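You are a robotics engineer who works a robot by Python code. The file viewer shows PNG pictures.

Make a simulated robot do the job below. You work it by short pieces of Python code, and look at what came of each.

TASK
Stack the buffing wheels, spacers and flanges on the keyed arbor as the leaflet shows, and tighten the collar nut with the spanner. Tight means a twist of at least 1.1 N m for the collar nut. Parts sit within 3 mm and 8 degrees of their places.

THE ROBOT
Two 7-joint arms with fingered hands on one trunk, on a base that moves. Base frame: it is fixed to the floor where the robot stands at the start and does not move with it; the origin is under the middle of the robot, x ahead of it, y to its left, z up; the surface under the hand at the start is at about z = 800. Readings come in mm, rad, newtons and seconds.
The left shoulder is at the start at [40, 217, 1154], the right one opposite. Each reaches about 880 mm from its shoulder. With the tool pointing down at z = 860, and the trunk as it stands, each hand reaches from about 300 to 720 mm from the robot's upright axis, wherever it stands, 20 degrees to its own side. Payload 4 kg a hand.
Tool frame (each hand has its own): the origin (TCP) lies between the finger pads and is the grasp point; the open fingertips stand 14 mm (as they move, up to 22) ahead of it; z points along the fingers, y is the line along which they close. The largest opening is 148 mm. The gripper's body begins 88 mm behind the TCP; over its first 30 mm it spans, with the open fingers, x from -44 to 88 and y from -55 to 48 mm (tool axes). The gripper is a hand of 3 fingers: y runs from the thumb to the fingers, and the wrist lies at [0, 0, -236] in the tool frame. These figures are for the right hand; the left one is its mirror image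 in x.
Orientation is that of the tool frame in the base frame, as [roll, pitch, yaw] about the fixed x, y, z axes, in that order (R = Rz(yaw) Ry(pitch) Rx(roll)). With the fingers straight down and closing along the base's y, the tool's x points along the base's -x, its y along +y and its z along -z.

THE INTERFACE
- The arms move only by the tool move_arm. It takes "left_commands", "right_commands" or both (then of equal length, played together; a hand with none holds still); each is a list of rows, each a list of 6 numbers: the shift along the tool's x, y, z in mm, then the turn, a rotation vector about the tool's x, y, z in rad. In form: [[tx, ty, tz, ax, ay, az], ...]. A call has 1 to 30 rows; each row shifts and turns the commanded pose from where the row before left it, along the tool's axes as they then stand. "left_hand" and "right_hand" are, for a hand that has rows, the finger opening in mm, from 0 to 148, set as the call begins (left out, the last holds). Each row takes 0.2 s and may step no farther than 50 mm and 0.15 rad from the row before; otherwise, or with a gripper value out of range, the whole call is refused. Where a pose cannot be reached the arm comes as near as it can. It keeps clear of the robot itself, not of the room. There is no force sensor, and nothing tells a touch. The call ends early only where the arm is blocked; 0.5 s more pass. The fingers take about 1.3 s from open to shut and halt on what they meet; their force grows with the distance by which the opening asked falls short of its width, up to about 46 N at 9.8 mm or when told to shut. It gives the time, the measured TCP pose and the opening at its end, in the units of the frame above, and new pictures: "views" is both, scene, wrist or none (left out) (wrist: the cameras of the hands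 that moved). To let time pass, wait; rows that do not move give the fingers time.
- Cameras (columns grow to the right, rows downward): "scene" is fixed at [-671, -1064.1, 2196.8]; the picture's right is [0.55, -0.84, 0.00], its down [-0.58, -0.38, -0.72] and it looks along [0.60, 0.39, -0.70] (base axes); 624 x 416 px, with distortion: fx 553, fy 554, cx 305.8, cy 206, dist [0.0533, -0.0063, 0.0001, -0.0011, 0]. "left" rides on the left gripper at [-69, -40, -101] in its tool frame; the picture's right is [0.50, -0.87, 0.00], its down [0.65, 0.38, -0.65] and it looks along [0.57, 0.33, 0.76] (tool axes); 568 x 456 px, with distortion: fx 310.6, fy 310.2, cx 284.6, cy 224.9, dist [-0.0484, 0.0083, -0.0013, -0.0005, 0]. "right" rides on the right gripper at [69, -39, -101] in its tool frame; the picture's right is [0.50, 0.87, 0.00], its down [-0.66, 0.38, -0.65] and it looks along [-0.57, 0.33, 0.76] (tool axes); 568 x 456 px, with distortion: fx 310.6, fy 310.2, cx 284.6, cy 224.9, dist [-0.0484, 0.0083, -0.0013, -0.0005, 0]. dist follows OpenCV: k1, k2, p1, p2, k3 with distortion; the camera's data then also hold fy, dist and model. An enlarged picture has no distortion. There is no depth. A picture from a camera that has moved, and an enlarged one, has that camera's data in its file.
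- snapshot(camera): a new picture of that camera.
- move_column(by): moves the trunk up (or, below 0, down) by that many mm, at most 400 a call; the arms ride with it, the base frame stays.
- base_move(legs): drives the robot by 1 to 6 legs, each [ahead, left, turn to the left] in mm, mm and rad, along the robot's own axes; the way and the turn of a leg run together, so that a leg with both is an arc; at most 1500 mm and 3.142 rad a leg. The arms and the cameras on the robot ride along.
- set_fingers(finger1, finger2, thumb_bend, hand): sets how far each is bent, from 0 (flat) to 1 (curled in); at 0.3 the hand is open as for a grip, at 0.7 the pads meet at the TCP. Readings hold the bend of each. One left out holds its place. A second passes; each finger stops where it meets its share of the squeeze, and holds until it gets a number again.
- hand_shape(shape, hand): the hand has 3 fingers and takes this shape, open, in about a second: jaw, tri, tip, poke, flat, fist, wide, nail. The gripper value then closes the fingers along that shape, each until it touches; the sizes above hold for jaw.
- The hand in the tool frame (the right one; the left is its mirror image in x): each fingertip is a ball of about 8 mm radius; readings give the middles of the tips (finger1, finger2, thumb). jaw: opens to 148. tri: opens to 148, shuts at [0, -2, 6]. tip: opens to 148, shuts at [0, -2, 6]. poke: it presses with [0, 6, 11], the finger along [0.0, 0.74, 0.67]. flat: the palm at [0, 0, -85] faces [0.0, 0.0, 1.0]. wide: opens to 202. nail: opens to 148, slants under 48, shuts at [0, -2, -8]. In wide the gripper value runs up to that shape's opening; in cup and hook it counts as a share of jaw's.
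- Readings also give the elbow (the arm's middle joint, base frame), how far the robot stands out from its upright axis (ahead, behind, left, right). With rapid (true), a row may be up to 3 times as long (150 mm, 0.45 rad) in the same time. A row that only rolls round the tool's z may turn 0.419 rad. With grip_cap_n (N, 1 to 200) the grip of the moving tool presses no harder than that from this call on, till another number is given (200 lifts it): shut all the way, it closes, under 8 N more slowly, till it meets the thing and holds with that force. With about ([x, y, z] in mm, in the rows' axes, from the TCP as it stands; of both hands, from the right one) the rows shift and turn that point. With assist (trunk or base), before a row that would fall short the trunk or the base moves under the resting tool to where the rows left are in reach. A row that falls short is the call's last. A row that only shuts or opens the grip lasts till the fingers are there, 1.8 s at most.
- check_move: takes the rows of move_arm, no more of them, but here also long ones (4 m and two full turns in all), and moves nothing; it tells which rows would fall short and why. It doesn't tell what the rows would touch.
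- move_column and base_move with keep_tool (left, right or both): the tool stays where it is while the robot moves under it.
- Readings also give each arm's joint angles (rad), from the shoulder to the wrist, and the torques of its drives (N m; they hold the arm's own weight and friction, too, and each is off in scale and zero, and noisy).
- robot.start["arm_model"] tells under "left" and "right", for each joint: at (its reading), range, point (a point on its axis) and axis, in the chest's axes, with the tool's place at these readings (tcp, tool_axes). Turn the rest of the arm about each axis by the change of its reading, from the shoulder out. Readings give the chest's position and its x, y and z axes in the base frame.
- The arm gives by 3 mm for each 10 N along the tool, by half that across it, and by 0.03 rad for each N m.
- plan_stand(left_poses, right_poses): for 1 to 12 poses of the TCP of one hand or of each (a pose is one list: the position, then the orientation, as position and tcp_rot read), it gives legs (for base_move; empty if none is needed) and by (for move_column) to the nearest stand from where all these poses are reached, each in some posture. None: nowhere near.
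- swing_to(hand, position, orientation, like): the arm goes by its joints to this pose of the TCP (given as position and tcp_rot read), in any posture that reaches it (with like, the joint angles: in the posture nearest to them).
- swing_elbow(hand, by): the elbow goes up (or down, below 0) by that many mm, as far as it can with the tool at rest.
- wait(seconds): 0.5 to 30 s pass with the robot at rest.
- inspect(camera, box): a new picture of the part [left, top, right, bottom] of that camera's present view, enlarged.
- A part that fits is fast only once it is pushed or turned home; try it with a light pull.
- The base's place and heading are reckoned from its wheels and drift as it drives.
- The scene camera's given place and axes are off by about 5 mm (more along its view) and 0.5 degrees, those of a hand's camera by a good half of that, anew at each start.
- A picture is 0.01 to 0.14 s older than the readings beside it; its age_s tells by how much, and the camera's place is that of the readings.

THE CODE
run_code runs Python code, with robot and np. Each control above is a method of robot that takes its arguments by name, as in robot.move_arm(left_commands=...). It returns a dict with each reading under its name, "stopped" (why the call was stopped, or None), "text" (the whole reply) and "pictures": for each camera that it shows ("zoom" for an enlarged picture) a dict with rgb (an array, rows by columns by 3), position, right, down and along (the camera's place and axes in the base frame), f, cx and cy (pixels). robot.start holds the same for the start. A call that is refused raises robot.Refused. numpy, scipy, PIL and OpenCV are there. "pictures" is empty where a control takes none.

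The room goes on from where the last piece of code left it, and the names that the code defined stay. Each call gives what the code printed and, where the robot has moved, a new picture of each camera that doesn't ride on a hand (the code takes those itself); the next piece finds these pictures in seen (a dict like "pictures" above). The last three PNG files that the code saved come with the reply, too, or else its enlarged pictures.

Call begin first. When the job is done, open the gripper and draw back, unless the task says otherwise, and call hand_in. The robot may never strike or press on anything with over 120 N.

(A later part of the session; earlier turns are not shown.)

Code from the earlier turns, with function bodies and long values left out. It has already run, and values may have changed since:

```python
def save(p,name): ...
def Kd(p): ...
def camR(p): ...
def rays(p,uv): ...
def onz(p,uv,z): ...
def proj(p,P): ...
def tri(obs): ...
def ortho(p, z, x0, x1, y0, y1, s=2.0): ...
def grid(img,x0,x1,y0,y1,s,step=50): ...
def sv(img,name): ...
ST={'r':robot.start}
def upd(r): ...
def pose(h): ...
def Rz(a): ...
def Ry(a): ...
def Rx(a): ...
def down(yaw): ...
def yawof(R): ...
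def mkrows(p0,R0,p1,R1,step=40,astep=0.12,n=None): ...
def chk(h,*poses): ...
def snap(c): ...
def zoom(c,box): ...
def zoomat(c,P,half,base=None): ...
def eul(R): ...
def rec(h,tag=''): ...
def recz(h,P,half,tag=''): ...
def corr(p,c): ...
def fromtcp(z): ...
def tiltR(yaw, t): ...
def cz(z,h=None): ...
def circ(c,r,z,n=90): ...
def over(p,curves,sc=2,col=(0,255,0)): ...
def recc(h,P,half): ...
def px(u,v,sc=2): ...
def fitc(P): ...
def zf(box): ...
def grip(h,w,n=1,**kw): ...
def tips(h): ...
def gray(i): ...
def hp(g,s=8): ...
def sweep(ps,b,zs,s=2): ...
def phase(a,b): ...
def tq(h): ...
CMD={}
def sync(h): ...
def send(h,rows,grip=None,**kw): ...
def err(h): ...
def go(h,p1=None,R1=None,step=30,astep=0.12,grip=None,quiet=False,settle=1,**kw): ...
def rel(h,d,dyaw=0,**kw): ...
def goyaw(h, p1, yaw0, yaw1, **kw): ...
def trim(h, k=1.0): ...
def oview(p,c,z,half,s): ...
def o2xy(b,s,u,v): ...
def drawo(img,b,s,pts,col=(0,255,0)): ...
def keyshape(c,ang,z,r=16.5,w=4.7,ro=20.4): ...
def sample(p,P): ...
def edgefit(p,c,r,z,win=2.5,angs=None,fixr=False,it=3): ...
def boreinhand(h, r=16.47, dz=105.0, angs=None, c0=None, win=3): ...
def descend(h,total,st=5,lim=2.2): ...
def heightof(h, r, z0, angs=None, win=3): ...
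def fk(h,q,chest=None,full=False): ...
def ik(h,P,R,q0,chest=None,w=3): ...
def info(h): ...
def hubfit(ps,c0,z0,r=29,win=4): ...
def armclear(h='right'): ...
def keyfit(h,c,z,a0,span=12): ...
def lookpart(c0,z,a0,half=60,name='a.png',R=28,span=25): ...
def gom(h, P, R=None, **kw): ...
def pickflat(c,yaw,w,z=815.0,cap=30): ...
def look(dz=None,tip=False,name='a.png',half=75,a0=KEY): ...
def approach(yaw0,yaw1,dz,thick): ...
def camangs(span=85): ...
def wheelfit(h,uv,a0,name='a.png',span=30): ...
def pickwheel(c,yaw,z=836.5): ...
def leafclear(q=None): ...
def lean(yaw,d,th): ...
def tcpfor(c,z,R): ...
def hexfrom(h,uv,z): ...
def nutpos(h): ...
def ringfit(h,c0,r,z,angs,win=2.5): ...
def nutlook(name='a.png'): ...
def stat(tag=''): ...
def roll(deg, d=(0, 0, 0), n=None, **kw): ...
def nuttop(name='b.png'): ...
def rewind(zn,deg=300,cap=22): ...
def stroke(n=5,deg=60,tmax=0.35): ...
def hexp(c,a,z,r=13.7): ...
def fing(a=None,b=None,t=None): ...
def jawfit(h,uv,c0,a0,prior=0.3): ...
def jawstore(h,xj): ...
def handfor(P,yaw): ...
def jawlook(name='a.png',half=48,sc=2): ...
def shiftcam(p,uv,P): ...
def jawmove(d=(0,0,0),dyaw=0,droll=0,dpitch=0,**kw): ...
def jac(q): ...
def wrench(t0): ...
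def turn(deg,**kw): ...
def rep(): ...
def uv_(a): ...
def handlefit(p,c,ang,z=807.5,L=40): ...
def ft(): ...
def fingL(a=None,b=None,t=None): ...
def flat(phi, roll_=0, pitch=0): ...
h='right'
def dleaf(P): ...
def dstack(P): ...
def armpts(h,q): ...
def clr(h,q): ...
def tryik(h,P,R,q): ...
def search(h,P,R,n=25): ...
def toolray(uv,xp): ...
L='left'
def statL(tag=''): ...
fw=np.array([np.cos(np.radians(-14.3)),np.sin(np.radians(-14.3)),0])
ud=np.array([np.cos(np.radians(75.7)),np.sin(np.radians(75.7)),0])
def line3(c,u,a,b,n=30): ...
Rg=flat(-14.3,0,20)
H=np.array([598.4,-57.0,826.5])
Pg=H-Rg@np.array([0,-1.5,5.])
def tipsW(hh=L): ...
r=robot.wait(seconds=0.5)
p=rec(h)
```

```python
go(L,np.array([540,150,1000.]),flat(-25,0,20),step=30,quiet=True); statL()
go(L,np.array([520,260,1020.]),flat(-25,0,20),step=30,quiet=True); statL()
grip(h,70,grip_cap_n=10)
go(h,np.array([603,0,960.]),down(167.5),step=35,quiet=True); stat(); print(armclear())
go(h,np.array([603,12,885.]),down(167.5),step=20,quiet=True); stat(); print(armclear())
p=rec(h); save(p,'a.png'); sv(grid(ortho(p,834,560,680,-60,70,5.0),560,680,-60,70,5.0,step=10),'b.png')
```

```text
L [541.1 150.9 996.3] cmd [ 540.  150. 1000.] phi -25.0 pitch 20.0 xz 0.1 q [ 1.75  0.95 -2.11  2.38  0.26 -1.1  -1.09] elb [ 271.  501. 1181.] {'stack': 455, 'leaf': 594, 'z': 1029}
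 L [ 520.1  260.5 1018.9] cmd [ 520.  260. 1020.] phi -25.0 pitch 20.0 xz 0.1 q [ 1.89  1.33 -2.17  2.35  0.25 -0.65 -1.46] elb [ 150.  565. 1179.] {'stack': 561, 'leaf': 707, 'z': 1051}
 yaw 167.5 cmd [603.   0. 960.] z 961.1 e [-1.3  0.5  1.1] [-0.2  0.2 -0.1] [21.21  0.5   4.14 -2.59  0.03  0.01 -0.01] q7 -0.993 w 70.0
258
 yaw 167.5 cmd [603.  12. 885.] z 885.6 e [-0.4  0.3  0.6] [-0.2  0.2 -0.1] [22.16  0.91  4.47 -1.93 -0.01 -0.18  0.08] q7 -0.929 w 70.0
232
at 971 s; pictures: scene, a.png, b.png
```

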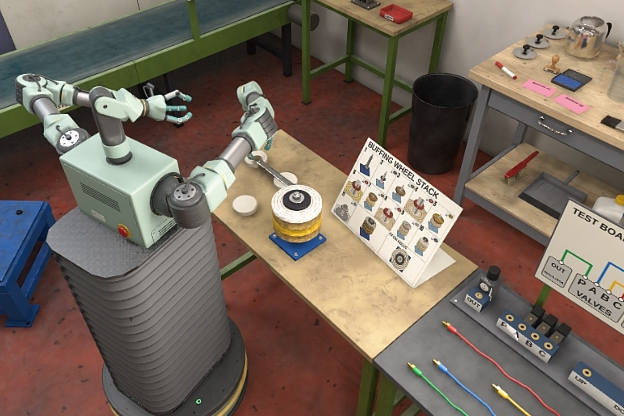

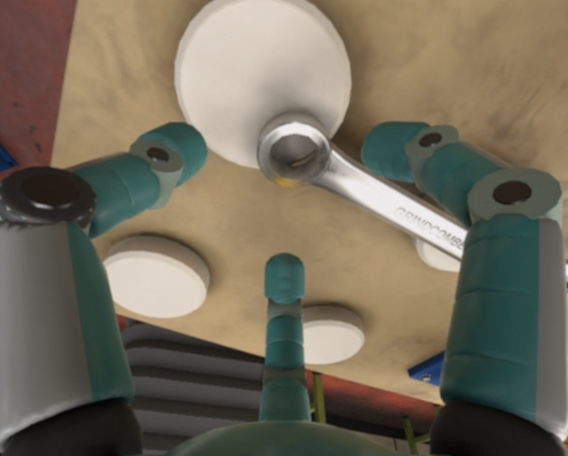

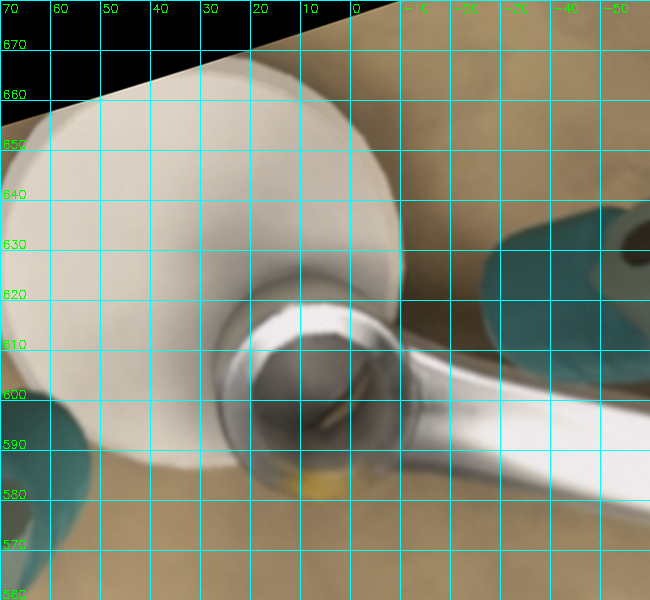

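```python
grip(h,47)
go(h,np.array([602.8,7.2,860.]),down(167.5),step=12,quiet=True)
go(h,np.array([602.8,7.2,840.5]),down(167.5),step=6,quiet=True); stat(); print(np.round(tips(h),1).tolist())
save(rec(h),'a.png')
grip(h,41)
go(h,np.array([628,55,840.5]),down(165.5),step=6,quiet=True); stat(); print(np.round(tips(h),1).tolist())
save(rec(h),'b.png')
grip(h,52)
go(h,np.array([628,55,900]),down(165.5),step=15,quiet=True)
grip(h,148)
go(h,np.array([590,-200,1020.]),down(95),step=35,quiet=True); stat()
p=rec(h); sv(grid(ortho(p,834,520,680,-230,110,3.0),520,680,-230,110,3.0,step=20),'c.png')
```

```text
yaw 167.5 cmd [602.8   7.2 840.5] z 840.9 e [-0.2  1.5  0.4] [-0.4  0.1 -0.2] [21.49 -0.36  4.06 -2.03 -0.05 -0.17 -0.01] q7 -0.915 w 46.5
w 46.5 bend [0.58, 0.58, 0.57] r [31.014 31.277 30.901] z [5.1 6.1 5.8]
[[27.2, 14.9, 5.1], [-27.5, 14.9, 6.1], [-0.2, -30.9, 5.8]]
 yaw 165.5 cmd [628.   55.  840.5] z 841.7 e [-0.9 -3.9  1.2] [ 0.   0.  -0.1] [21.73 -0.41  1.11 -2.22  0.06 -0.09  0.09] q7 -1.265 w 39.7
w 39.7 bend [0.59, 0.59, 0.59] r [28.566 28.556 28.5  ] z [6.1 6.1 6. ]
[[24.9, 14.0, 6.1], [-25.0, 13.8, 6.1], [0.1, -28.5, 6.0]]
 yaw 95.0 cmd [ 590. -200. 1020.] z 1020.8 e [-4.3 -3.4  0.8] [-0.1 -0.2  0.1] [19.55 -1.8   5.37 -2.21  0.02 -0.01 -0.03] q7 0.082 w 147.7
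at 987 s; pictures: scene, a.png, b.png, c.png
```

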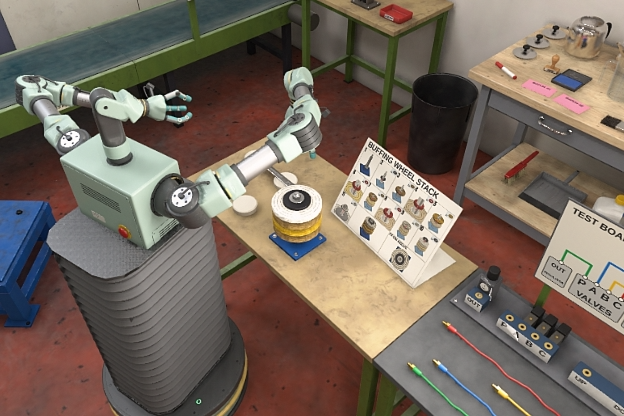

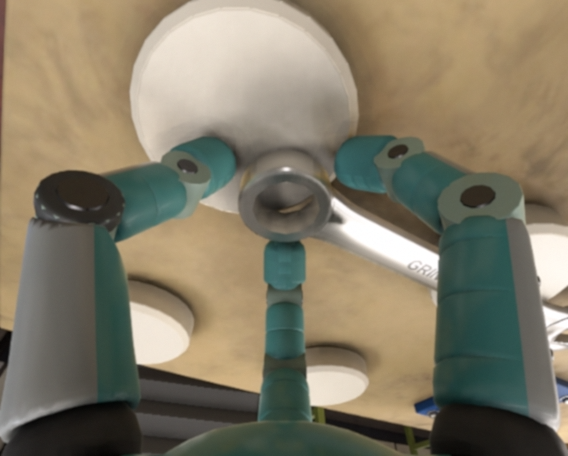

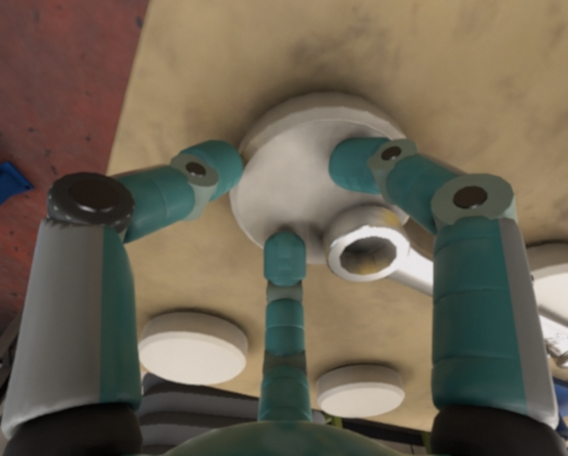

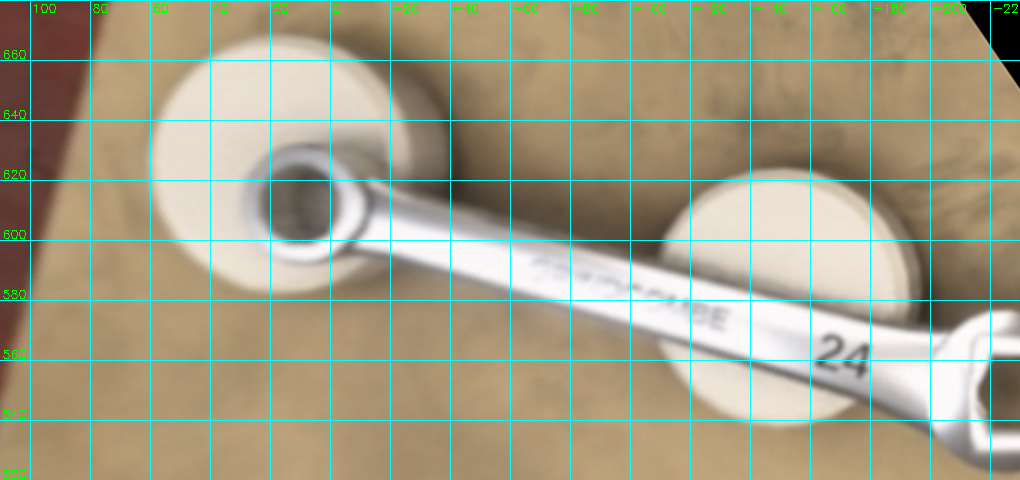

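```python
go(h,np.array([573.6,-110,900.]),down(75.5),step=30,quiet=True); stat()
r=robot.hand_shape(shape='nail',hand='right'); upd(r)
grip(h,48,grip_cap_n=18)
go(h,np.array([573.6,-110,850.]),down(75.5),step=15,quiet=True); stat()
p=rec(h); save(p,'a.png'); sv(grid(ortho(p,832,540,650,-150,40,5.0),540,650,-150,40,5.0,step=10),'b.png')
```

```text
yaw 75.5 cmd [ 573.6 -110.   900. ] z 901.3 e [-4.6 -6.   1.3] [ 0.1 -0.1 -0. ] [20.42  0.07  6.15 -1.2  -0.03 -0.11 -0.02] q7 0.757 w 147.7
 yaw 75.5 cmd [ 573.6 -110.   850. ] z 849.2 e [-3.2 -4.3 -0.8] [ 0.1 -0.1 -0. ] [20.29 -0.79  5.64 -0.98 -0.04 -0.16  0.04] q7 0.785 w 48.5
at 994 s; pictures: scene, a.png, b.png
```

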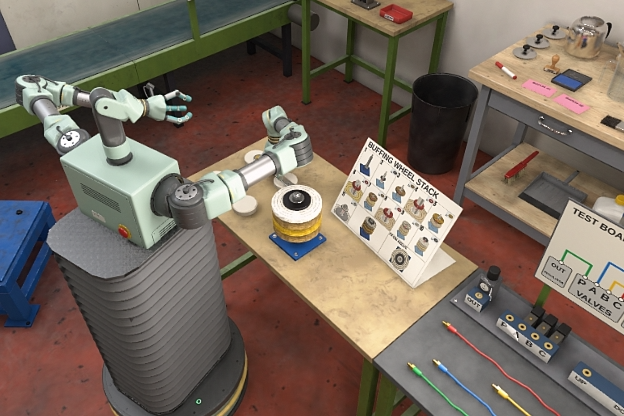

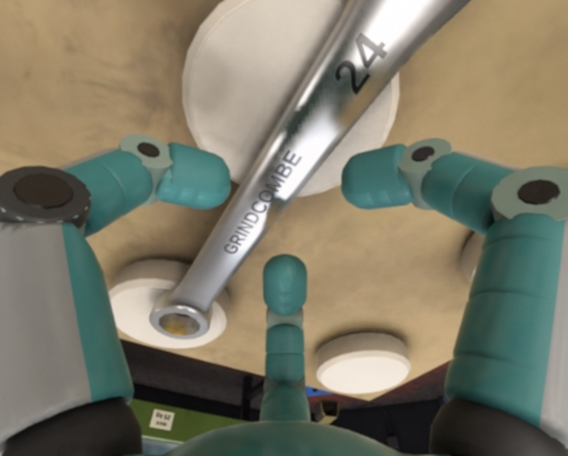

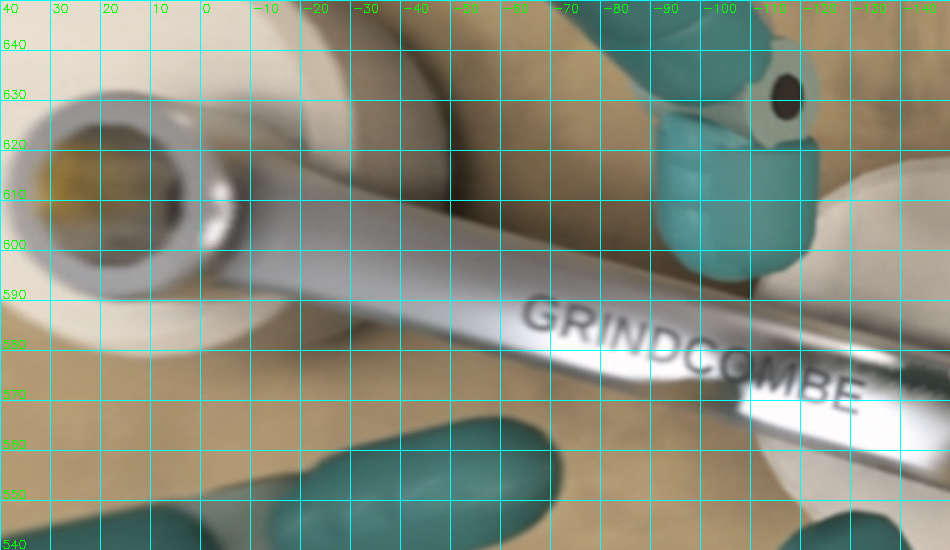

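```python
sync(h); G=np.array([569.8,-109.6]); Y=75.5
go(h,np.r_[G,838],down(Y),step=8,quiet=True); stat()
for z_ in [830,826.5]:
    go(h,np.r_[G,z_],down(Y),step=5,quiet=True); stat()
save(rec(h),'a.png')
grip(h,0,grip_cap_n=18); stat(); print(np.round(tips(h),1).tolist())
go(h,np.r_[G,839],down(Y),step=6,quiet=True); stat(); print(np.round(tips(h),1).tolist())
save(rec(h),'b.png')
z=zoom('scene',[235,140,315,205]); save(z,'c.png')
```

```text
yaw 75.5 cmd [ 569.8 -109.6  838. ] z 840.9 e [-0.8 -1.2  2.9] [ 0.2 -0.1  0.1] [20.26  0.56  5.74 -0.55 -0.1  -0.14  0.06] q7 0.801 w 48.5
 yaw 75.5 cmd [ 569.8 -109.6  830. ] z 831.2 e [-1.2  0.4  1.2] [ 0.1 -0.1 -0. ] [20.62 -0.82  5.52 -0.88 -0.08 -0.14  0.04] q7 0.805 w 48.5
 yaw 75.5 cmd [ 569.8 -109.6  826.5] z 827.8 e [-0.1 -0.4  1.3] [ 0.1 -0.1 -0. ] [20.37 -0.39  5.73 -0.79 -0.05 -0.16  0.04] q7 0.806 w 48.5
 yaw 75.5 cmd [ 569.8 -109.6  826.5] z 828.8 e [-1.   0.3  2.3] [ 0.2 -0.1 -0. ] [20.5  -0.14  5.21 -1.02 -0.35 -0.32  0.02] q7 0.81 w 23.4
w 23.4 bend [0.7, 0.71, 0.52] r [16.95  14.757 28.221] z [-7.6 -7.2 -7.1]
[[14.3, 9.1, -7.6], [-12.4, 8.0, -7.2], [1.1, -28.2, -7.1]]
 yaw 75.5 cmd [ 569.8 -109.6  839. ] z 840.5 e [-0.8  0.7  1.5] [ 0.2 -0.1 -0. ] [21.01 -0.74  5.67 -0.68 -0.01 -0.07  0.02] q7 0.803 w 22.6
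w 22.6 bend [0.75, 0.74, 0.5] r [ 6.978  7.325 28.903] z [-7.4 -7.4 -7.9]
[[6.3, 3.0, -7.4], [-7.1, 1.8, -7.4], [0.4, -28.9, -7.9]]
at 999 s; pictures: scene, a.png, b.png, c.png
```

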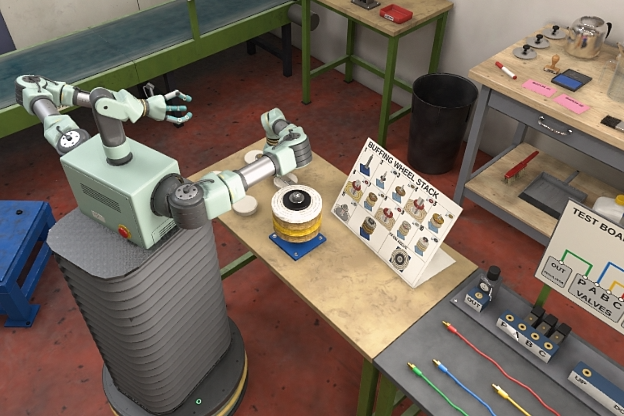

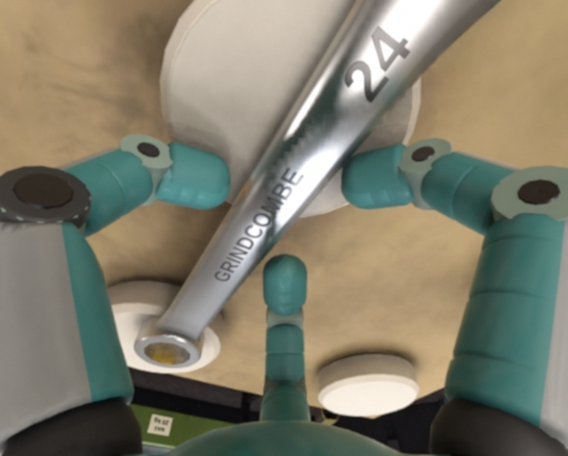

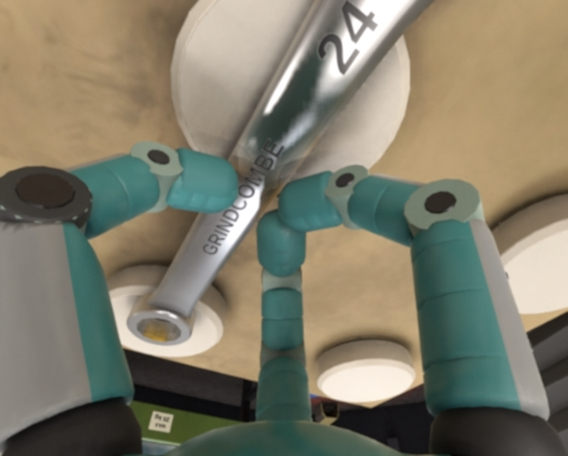

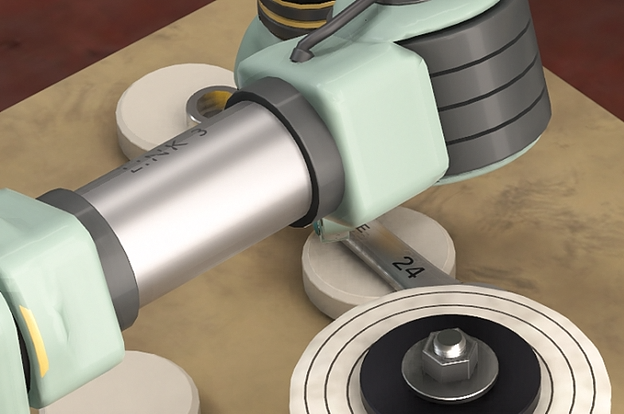

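```python
grip(h,48); sync(h); stat()
p=rec(h); sv(grid(ortho(p,832,540,650,-150,40,5.0),540,650,-150,40,5.0,step=10),'b.png')
```

```text
yaw 75.5 cmd [ 569.  -108.9  840.3] z 840.3 e [0. 0. 0.] [0. 0. 0.] [20.72 -0.24  5.76 -0.77  0.01 -0.09  0.  ] q7 0.803 w 47.9
at 1001 s; pictures: scene, b.png
```

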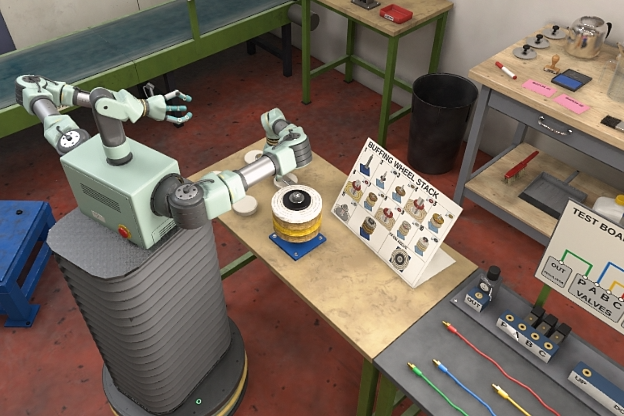

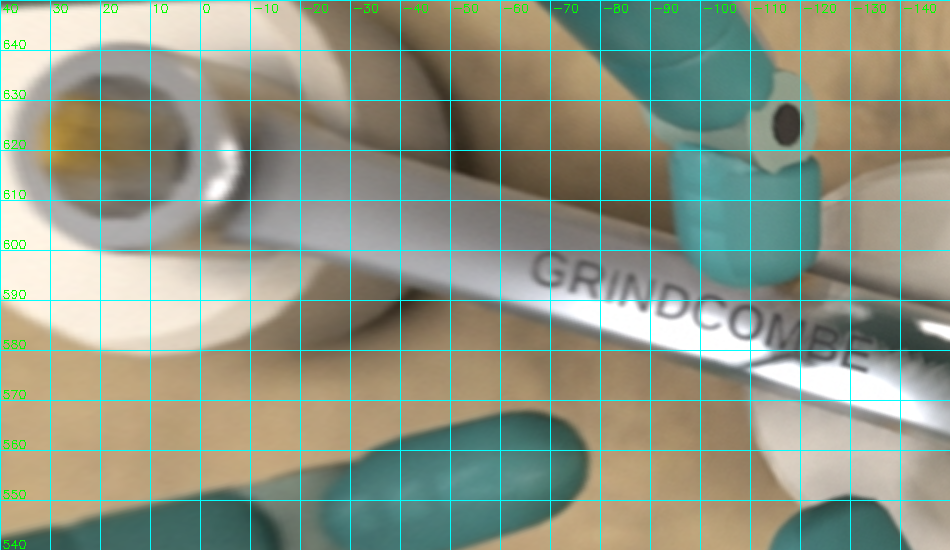

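```python
G=np.array([578.6,-111.2])
go(h,np.r_[G,840],down(Y),step=8,quiet=True); stat()
for z_ in [831,827,825,823.5,822,820.5]:
    go(h,np.r_[G,z_],down(Y),step=5,quiet=True); stat()
    if z_<826 and ST['r']['right_joint torques'][0]<19.5: break
print(np.round(tips(h),1).tolist())
save(rec(h),'a.png')
```

```text
yaw 75.5 cmd [ 578.6 -111.2  840. ] z 840.3 e [-0.8 -0.6  0.3] [-0.2  0.3 -0.1] [21.37 -0.11  5.31 -1.   -0.01 -0.02  0.  ] q7 0.752 w 47.9
 yaw 75.5 cmd [ 578.6 -111.2  831. ] z 832.5 e [-0.7 -0.6  1.5] [-0.2  0.2 -0.1] [20.74 -0.43  5.54 -0.9  -0.06 -0.12  0.06] q7 0.756 w 47.9
 yaw 75.5 cmd [ 578.6 -111.2  827. ] z 828.0 e [-1.9 -0.7  1. ] [-0.2  0.2 -0.1] [20.6  -0.45  5.61 -0.85 -0.06 -0.1   0.03] q7 0.757 w 47.9
 yaw 75.5 cmd [ 578.6 -111.2  825. ] z 824.7 e [-0.6  0.4 -0.3] [-0.2  0.2 -0.1] [20.56 -0.55  5.61 -0.97  0.07 -0.03 -0.02] q7 0.759 w 47.9
 yaw 75.5 cmd [ 578.6 -111.2  823.5] z 824.5 e [-0.7  0.5  1. ] [-0.2  0.2 -0.1] [19.35  0.29  4.99 -0.24  0.05 -0.06  0.03] q7 0.761 w 47.9
w 47.9 bend [0.61, 0.61, 0.49] r [32.07  32.315 32.902] z [-8.5 -8.5 -8.2]
[[27.5, 16.5, -8.5], [-28.3, 15.6, -8.5], [0.4, -32.9, -8.2]]
at 1005 s; pictures: scene, a.png
```

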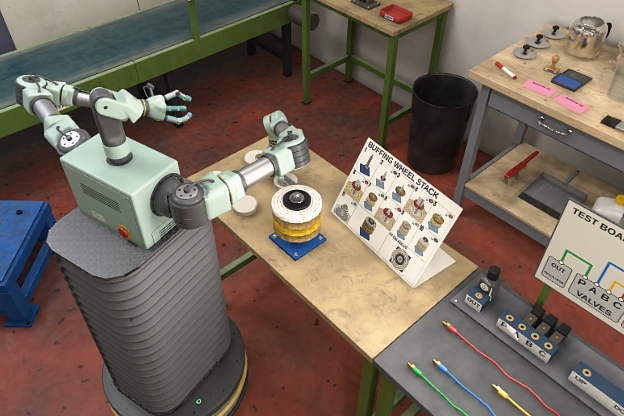

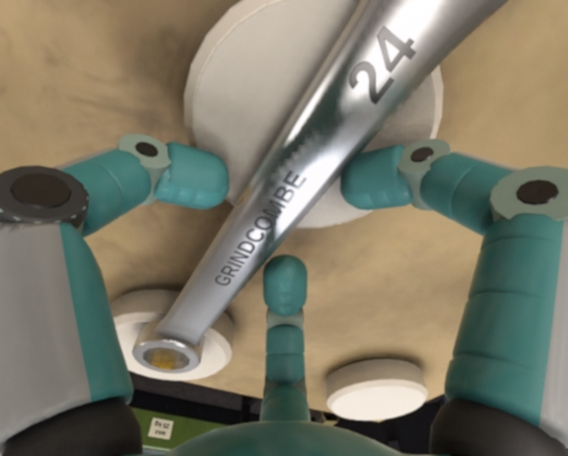

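```python
go(h,np.r_[G,824.3],down(Y),step=5,quiet=True)
grip(h,0,grip_cap_n=18); stat(); print(np.round(tips(h),1).tolist())
go(h,np.r_[G,837],down(Y),step=6,quiet=True); stat(); print(np.round(tips(h),1).tolist())
save(rec(h),'b.png')
z=zoom('scene',[235,140,315,205]); save(z,'c.png')
```

```text
yaw 75.5 cmd [ 578.6 -111.2  824.3] z 824.3 e [-1.1  0.4  0. ] [-0.2  0.2 -0.1] [20.27 -0.51  5.25 -0.89 -0.17 -0.31  0.05] q7 0.761 w 35.1
w 35.1 bend [0.65, 0.66, 0.54] r [25.663 23.119 26.405] z [-8.2 -8.5 -7.9]
[[22.3, 12.7, -8.2], [-19.7, 12.1, -8.5], [0.5, -26.4, -7.9]]
 yaw 75.5 cmd [ 578.6 -111.2  837. ] z 836.7 e [-1.5 -2.1 -0.3] [-0.2  0.3 -0.1] [21.39 -0.14  5.41 -0.82 -0.04 -0.09  0.04] q7 0.752 w 21.9
w 21.9 bend [0.76, 0.67, 0.53] r [ 4.478 23.496 25.2  ] z [-8.3 -8.4 -9.4]
[[3.9, 2.2, -8.3], [-20.2, 12.0, -8.4], [0.0, -25.2, -9.4]]
at 1008 s; pictures: scene, b.png, c.png
```

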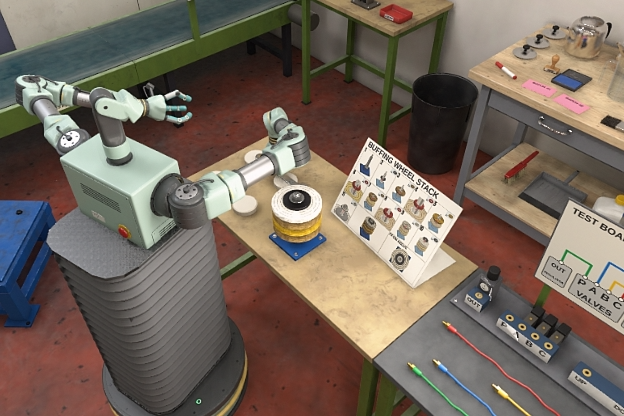

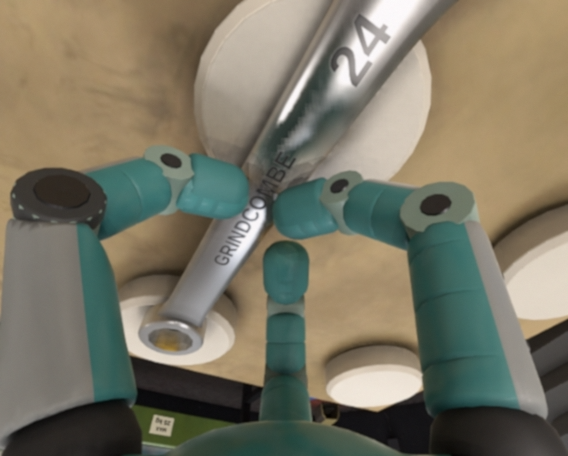

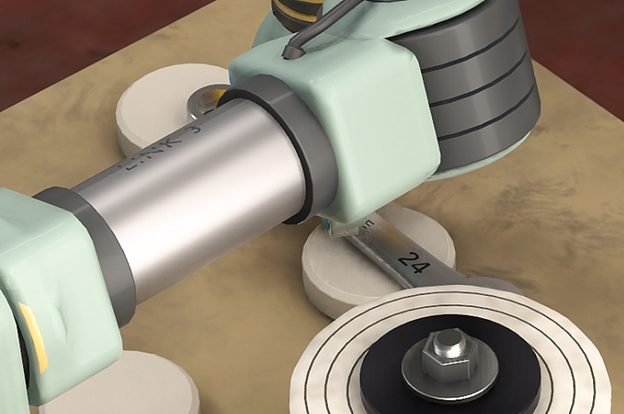

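```python
grip(h,48); sync(h)
go(h,np.r_[G,890],down(Y),step=15,quiet=True)
r=robot.hand_shape(shape='jaw',hand='right'); upd(r)
grip(h,36,grip_cap_n=20); print(np.round(tips(h),1).tolist())
go(h,np.array([535,-232,885.]),down(90),step=20,quiet=True); stat(); print(armclear(),clr(h,np.array(ST['r']['right_joint angles'])))
p=rec(h); save(p,'a.png'); sv(grid(ortho(p,832.5,500,620,-280,-120,5.0),500,620,-280,-120,5.0,step=10),'b.png')
```

```text
w 34.2 bend [0.66, 0.66, 0.6] r [17.682 17.63  21.202] z [2.9 2.8 3.8]
[[15.1, 9.2, 2.9], [-15.5, 8.4, 2.8], [0.3, -21.2, 3.8]]
 yaw 90.0 cmd [ 535. -232.  885.] z 887.2 e [1.9 2.2 2.2] [-0.1 -0.2  0.2] [18.34 -1.41  5.85 -0.9  -0.02 -0.02  0.03] q7 0.449 w 36.5
161 {'stack': 116, 'leaf': 178, 'z': 977}
at 1016 s; pictures: scene, a.png, b.png
```

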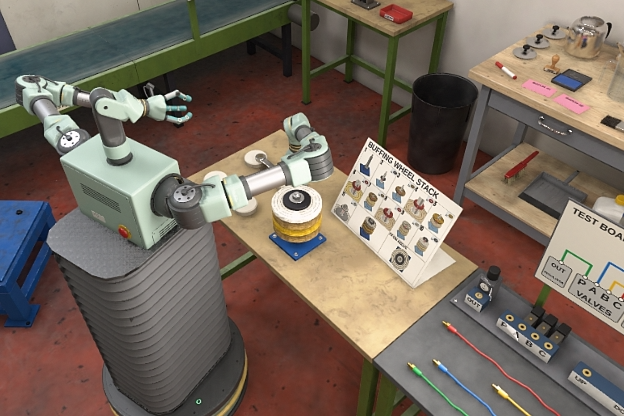

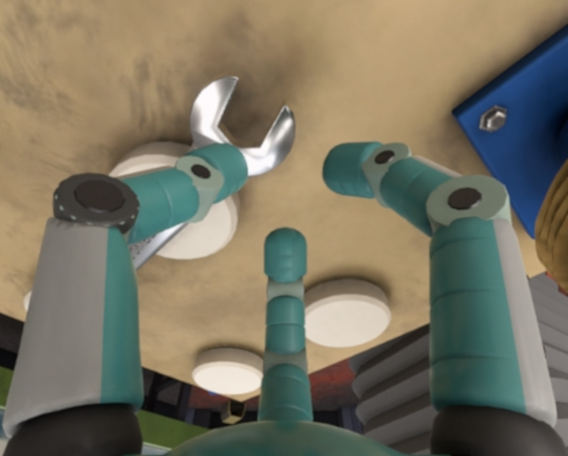

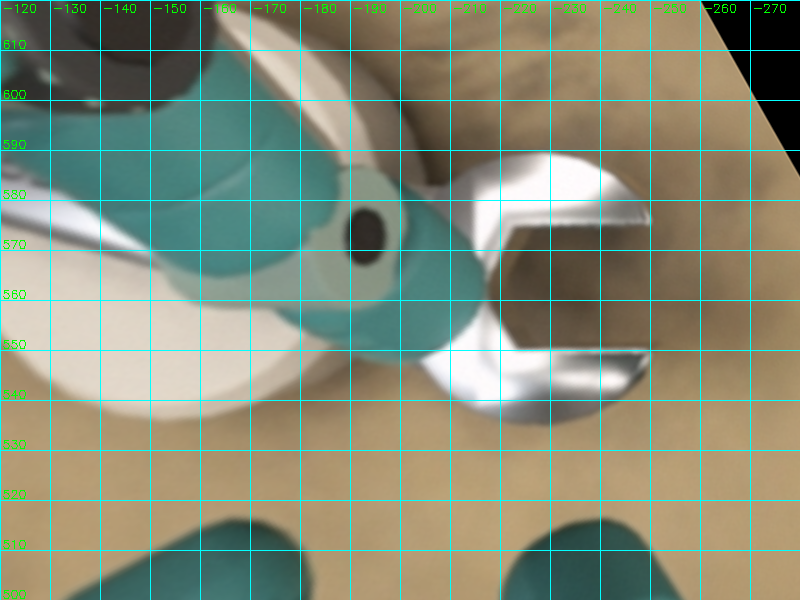

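```python
sync(h); G=np.array([536.7,-232.]); Y=90
go(h,np.r_[G,852],down(Y),step=12,quiet=True); stat(); print(np.round(tipsW(h),1).tolist())
P,R=pose(h); dG=G-P[:2]; G2=G+dG*0.8
go(h,np.r_[G2,842],down(Y),step=5,quiet=True); stat()
go(h,np.r_[G2,834.5],down(Y),step=4,quiet=True); stat(); print(np.round(tipsW(h),1).tolist(),armclear())
save(rec(h),'a.png')
grip(h,0,grip_cap_n=20); stat(); print(np.round(tips(h),1).tolist())
go(h,np.r_[G2,843],down(Y),step=4,quiet=True); stat(); print(np.round(tips(h),1).tolist())
save(rec(h),'b.png')
```

```text
yaw 90.0 cmd [ 536.7 -232.   852. ] z 852.1 e [-1.7 -0.9  0.1] [-0.1 -0.1  0. ] [18.36 -1.07  5.89 -0.88  0.05 -0.01 -0.04] q7 0.475 w 36.5
[[521.7, -255.3, 845.5], [521.8, -210.4, 846.2], [561.0, -233.4, 845.9]]
 yaw 90.0 cmd [ 538.1 -231.3  842. ] z 840.6 e [-0.1 -1.7 -1.4] [-0.2 -0.   0. ] [18.35 -0.98  6.01 -0.7  -0.08 -0.16  0.07] q7 0.475 w 36.5
 yaw 90.0 cmd [ 538.1 -231.3  834.5] z 831.5 e [-0.2 -0.9 -3. ] [-0.2 -0.   0. ] [18.25 -1.17  5.9  -1.   -0.04 -0.31 -0.02] q7 0.478 w 36.5
[[524.6, -254.6, 825.0], [524.7, -209.7, 825.5], [562.0, -231.5, 825.5]] 124
 yaw 90.0 cmd [ 538.1 -231.3  834.5] z 831.2 e [-0.1 -1.1 -3.3] [-0.2 -0.   0. ] [18.65 -0.51  6.05 -0.82 -0.05 -0.22  0.03] q7 0.476 w 19.0
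w 19.0 bend [0.68, 0.65, 0.64] r [11.783 16.812 19.201] z [4.5 5.3 6.6]
[[10.2, 5.9, 4.5], [-14.2, 9.0, 5.3], [-0.2, -19.2, 6.6]]
 yaw 90.0 cmd [ 538.1 -231.3  843. ] z 840.7 e [ 0.8 -1.5 -2.3] [-0.1 -0.   0.2] [20.   -0.17  6.39 -0.87 -0.01 -0.06  0.06] q7 0.469 w 18.7
w 18.7 bend [0.71, 0.71, 0.64] r [ 5.731 10.406 17.801] z [3.1 1.4 5.1]
[[4.2, 3.9, 3.1], [-7.0, 7.7, 1.4], [-0.2, -17.8, 5.1]]
at 1022 s; pictures: scene, a.png, b.png
```

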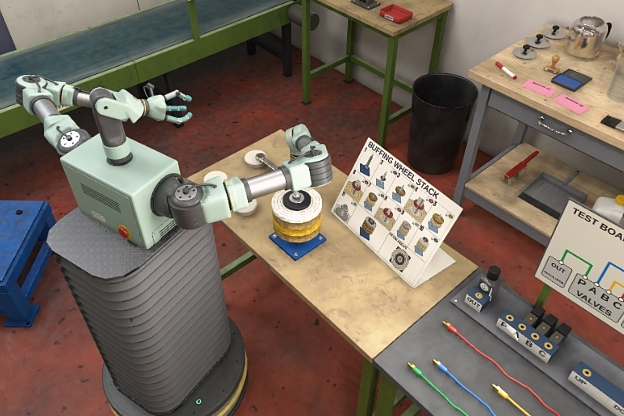

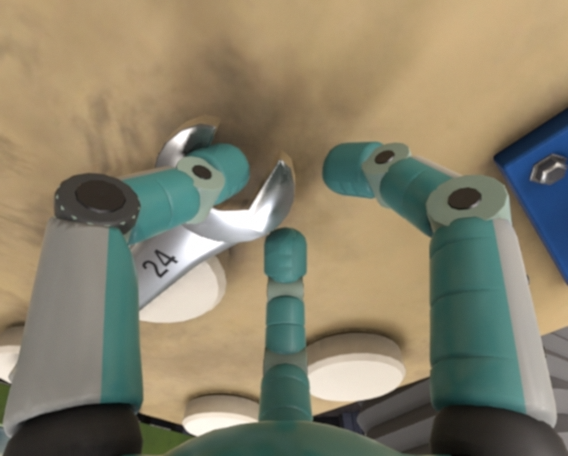

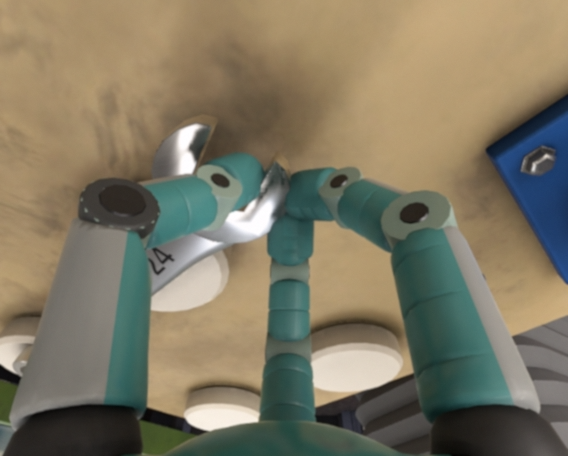

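```python
G3=G2+49*ud[:2]+np.array([-2,0])
go(h,np.r_[G2,845],down(Y),step=4,quiet=True,settle=0)
go(h,np.r_[G3,845],down(Y),step=7,quiet=True); stat(); print(np.round(tips(h),1).tolist())
go(h,np.r_[G3,841.5],down(Y),step=3,quiet=True); stat(); print(np.round(tipsW(h),1).tolist())
save(rec(h),'a.png')
grip(h,30); sync(h); print(np.round(tips(h),1).tolist())
P,R=pose(h)
go(h,P+[0,0,50],down(Y),step=10,quiet=True)
grip(h,148)
go(h,np.array([590,-220,1040.]),down(95),step=35,quiet=True); stat()
p=rec(h); sv(grid(ortho(p,834,520,680,-230,110,3.0),520,680,-230,110,3.0,step=20),'c.png')
```

```text
yaw 90.0 cmd [ 548.2 -183.8  845. ] z 842.9 e [ 0.5 -0.5 -2.1] [-0.2 -0.   0.2] [19.93 -0.84  6.53 -1.02 -0.01 -0.11  0.07] q7 0.524 w 18.2
w 18.2 bend [0.72, 0.7, 0.63] r [ 6.28  10.466 19.4  ] z [3.2 3.1 5.3]
[[5.0, 3.8, 3.2], [-9.3, 4.8, 3.1], [0.0, -19.4, 5.3]]
 yaw 90.0 cmd [ 548.2 -183.8  841.5] z 839.7 e [ 0.5 -0.8 -1.8] [-0.1 -0.   0. ] [20.05 -0.99  6.42 -1.02 -0.08 -0.24  0.06] q7 0.525 w 17.9
[[544.9, -189.6, 836.5], [543.9, -175.3, 836.6], [568.1, -184.6, 834.4]]
w 31.3 bend [0.65, 0.64, 0.61] r [17.59  19.09  22.901] z [3.7 4.7 4.4]
[[15.4, 8.5, 3.7], [-16.5, 9.6, 4.7], [-0.2, -22.9, 4.4]]
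 yaw 95.0 cmd [ 590. -220. 1040.] z 1039.3 e [-0.8 -1.9 -0.7] [-0.   0.4 -0.2] [20.06 -1.39  5.46 -2.05 -0.01 -0.08  0.05] q7 -0.009 w 147.9
at 1032 s; pictures: scene, a.png, c.png
```

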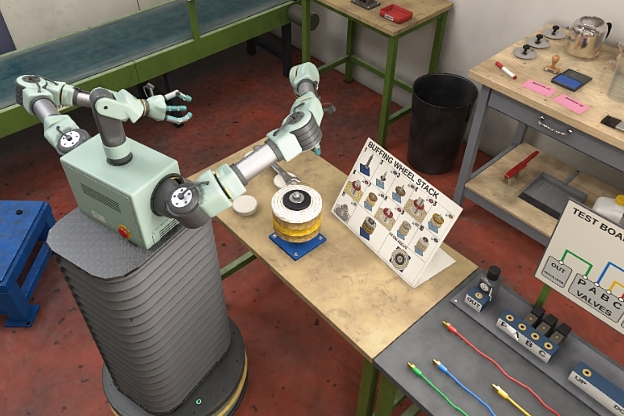

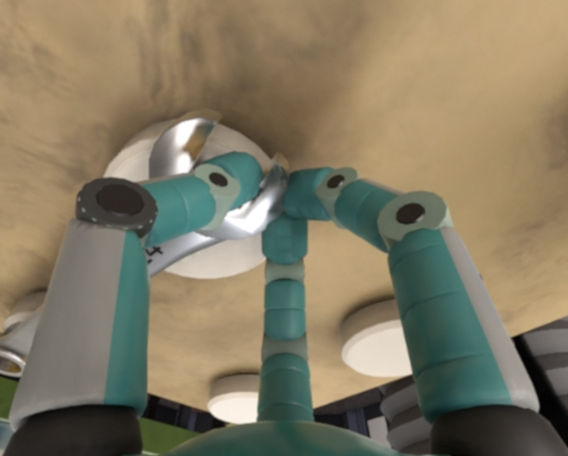

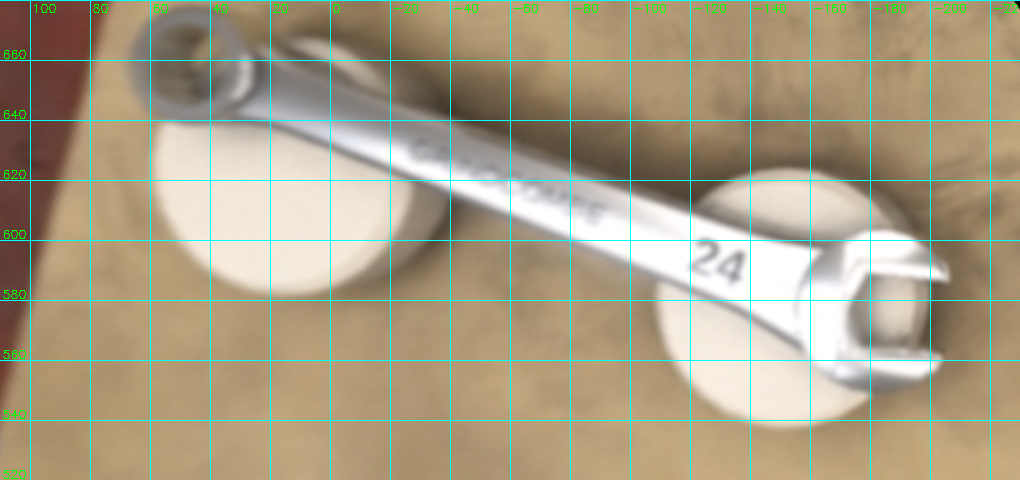

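```python
grip(h,0,grip_cap_n=10); print(np.round(tips(h),1).tolist())
S=np.array([657,-54.5]); dpush=np.array([np.cos(np.radians(163)),np.sin(np.radians(163))])
go(h,np.r_[S,880],down(72),step=30,quiet=True); stat()
go(h,np.r_[S,833],down(72),step=10,quiet=True); stat(); print(np.round(tipsW(h),1).tolist())
save(rec(h),'a.png')
go(h,np.r_[S+27*dpush,833],down(72),step=4,quiet=True); stat(); print(np.round(tipsW(h),1).tolist())
go(h,np.r_[S+18*dpush,833],down(72),step=5,quiet=True)
go(h,np.r_[S+18*dpush,890],down(72),step=15,quiet=True)
grip(h,148)
go(h,np.array([590,-220,1040.]),down(95),step=35,quiet=True); stat()
p=rec(h); sv(grid(ortho(p,834,520,680,-230,110,3.0),520,680,-230,110,3.0,step=20),'c.png')
```

```text
w 0.0 bend [0.7, 0.7, 0.7] r [8.249 7.134 6.748] z [5.6 6.2 6.3]
[[7.1, 4.2, 5.6], [-6.1, 3.7, 6.2], [0.8, -6.7, 6.3]]
 yaw 72.0 cmd [657.  -54.5 880. ] z 878.9 e [-0.3 -2.7 -1.1] [0.2 0.  0.1] [23.48  0.37  3.35 -1.49 -0.02 -0.1   0.06] q7 0.382 w 0.0
 yaw 72.0 cmd [657.  -54.5 833. ] z 831.3 e [-0.7 -1.5 -1.7] [0.2 0.  0.2] [22.42 -0.85  2.63 -1.81  0.01 -0.16  0.  ] q7 0.354 w 0.0
[[651.5, -61.2, 825.0], [654.1, -49.3, 825.1], [661.7, -57.4, 825.0]]
 yaw 72.0 cmd [631.2 -46.6 833. ] z 832.2 e [-1.1 -1.5 -0.8] [0.2 0.  0.2] [21.35 -1.02  4.01 -1.19  0.23  0.11 -0.01] q7 0.59 w 0.0
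[[625.3, -53.3, 825.9], [629.2, -41.9, 825.6], [635.5, -49.5, 825.9]]
 yaw 95.0 cmd [ 590. -220. 1040.] z 1039.0 e [-1.9  0.2 -1. ] [-0.1 -0.  -0.4] [20.38 -2.33  4.87 -2.27  0.02  0.02  0.04] q7 0.016 w 147.8
at 1050 s; pictures: scene, a.png, c.png
```

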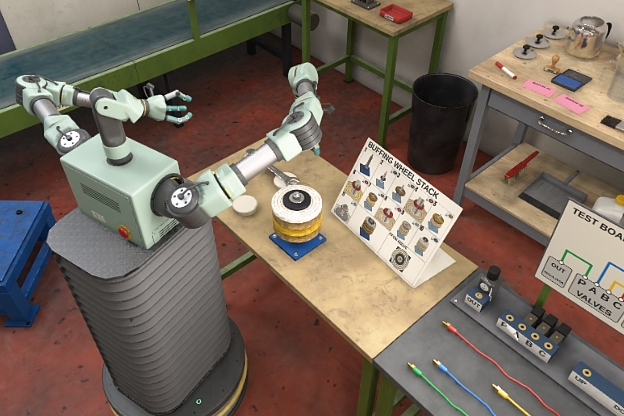

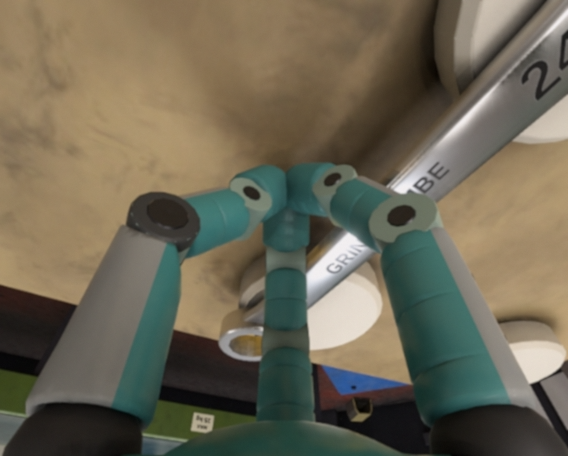

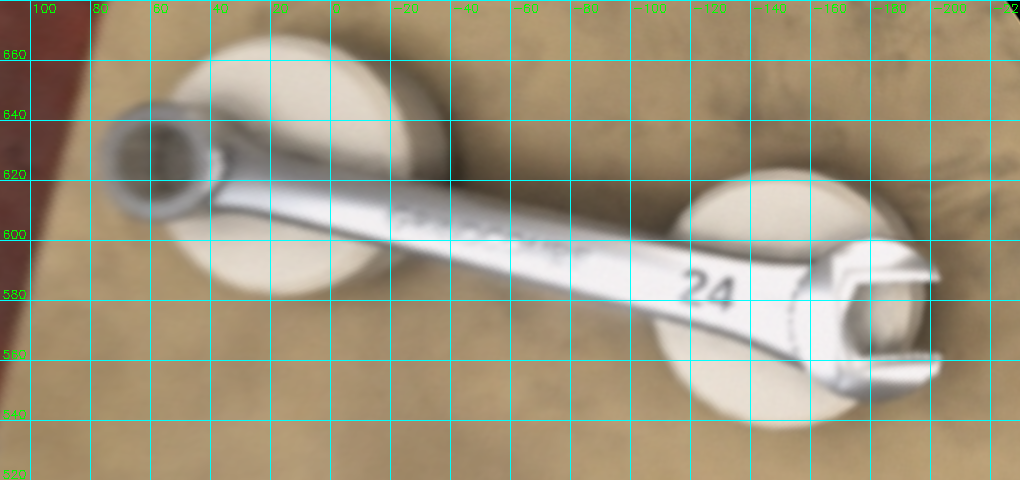

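```python
r=robot.hand_shape(shape='jaw',hand='left'); upd(r)
grip(L,31,grip_cap_n=46); r=robot.wait(seconds=0.6); upd(r); print(np.round(tips(L),1).tolist()); sync(L)
PH=-12.8; Rg=flat(PH,0,18); H=np.array([600.6,-60,831.]); Pg=H-Rg@np.array([0,-4,7.5]); fw=np.r_[uv_(PH),0]; ud=np.r_[uv_(PH+90),0]; print(Pg)
go(L,np.array([540,80,980.]),flat(-20,0,18),step=30,quiet=True)
go(L,Pg-42*fw+[0,0,50],Rg,step=25,quiet=True); statL()
go(L,Pg-42*fw,Rg,step=10,quiet=True); statL(); print(np.round(tipsW(),1).tolist())
def corr(hh,Pt,R,k=1.0):
    P,_=pose(hh); go(hh,CMD[hh][0]+k*(Pt-P),R,step=5,quiet=True)
off=CMD[L][0]-pose(L)[0]; print(off)
go(L,Pg-18*fw+off,Rg,step=6,quiet=True); statL(); print(np.round(tipsW(),1).tolist(),ST['r']['left_joint torques'])
save(zoom('left',[150,20,440,330]),'a.png'); save(recc(h,H-10*fw,70),'b.png')
```

```text
w 29.8 bend [0.62, 0.62, 0.62] r [22.961 24.106 23.102] z [6.6 5.6 6.2]
[[-20.1, 11.1, 6.6], [20.3, 13.0, 5.6], [-0.3, -23.1, 6.2]]
Traceback (most recent call last):
  File "code167", line 3, in <module>
    PH=-12.8; Rg=flat(PH,0,18); H=np.array([600.6,-60,831.]); Pg=H-Rg@np.array([0,-4,7.5]); fw=np.r_[uv_(PH),0]; ud=np.r_[uv_(PH+90),0]; print(Pg)
                                                                                               ~~~~~^^^^^^^^^^^
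ValueError: all the input arrays must have same number of dimensions, but the array at index 0 has 2 dimension(s) and the array at index 1 has 1 dimension(s)
at 1054 s; pictures: scene
```

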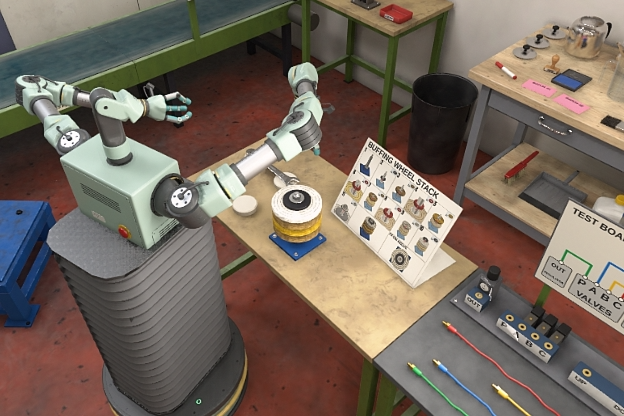

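```python
def dv(a): return np.array([np.cos(np.radians(a)),np.sin(np.radians(a)),0.])
fw=dv(PH); ud=dv(PH+90); print(Pg)
go(L,np.array([540,80,980.]),flat(-20,0,18),step=30,quiet=True)
go(L,Pg-42*fw+[0,0,50],Rg,step=25,quiet=True); statL()
go(L,Pg-42*fw,Rg,step=10,quiet=True); statL(); print(np.round(tipsW(),1).tolist())
off=CMD[L][0]-pose(L)[0]; print(off)
go(L,Pg-18*fw+0.7*off,Rg,step=6,quiet=True); statL(); print(np.round(tipsW(),1).tolist(),ST['r']['left_joint torques'])
save(zoom('left',[150,20,440,330]),'a.png'); save(recc(h,H-10*fw,70),'b.png')
```

```text
[592.439 -58.146 829.513]
 L [551.2 -47.4 880.1] cmd [551.5 -48.8 879.5] phi -13.1 pitch 18.1 xz 0.1 q [ 1.22  0.23 -1.87  1.97  0.44 -1.89 -0.77] elb [ 375.  268. 1024.] {'stack': 244, 'leaf': 358, 'z': 909}
 L [553.  -49.  829.5] cmd [551.5 -48.8 829.5] phi -13.1 pitch 18.1 xz 0.1 q [ 1.16  0.2  -1.95  1.86  0.33 -1.81 -0.72] elb [372. 262. 998.] {'stack': 243, 'leaf': 344, 'z': 860}
[[559.3, -30.1, 816.9], [549.7, -69.1, 815.4], [565.8, -51.6, 849.5]]
[-1.517  0.159  0.013]
 L [575.  -53.1 830. ] cmd [573.8 -54.  829.5] phi -13.2 pitch 18.1 xz -0.0 q [ 1.19  0.18 -1.96  1.78  0.32 -1.72 -0.73] elb [ 374.  256. 1010.] {'stack': 242, 'leaf': 334, 'z': 860}
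[[581.4, -34.2, 817.4], [571.6, -73.2, 815.9], [587.8, -55.8, 850.0]] [12.29, -1.61, 7.33, 3.43, -0.69, -0.56, -0.14]
at 1062 s; pictures: scene, a.png, b.png
```

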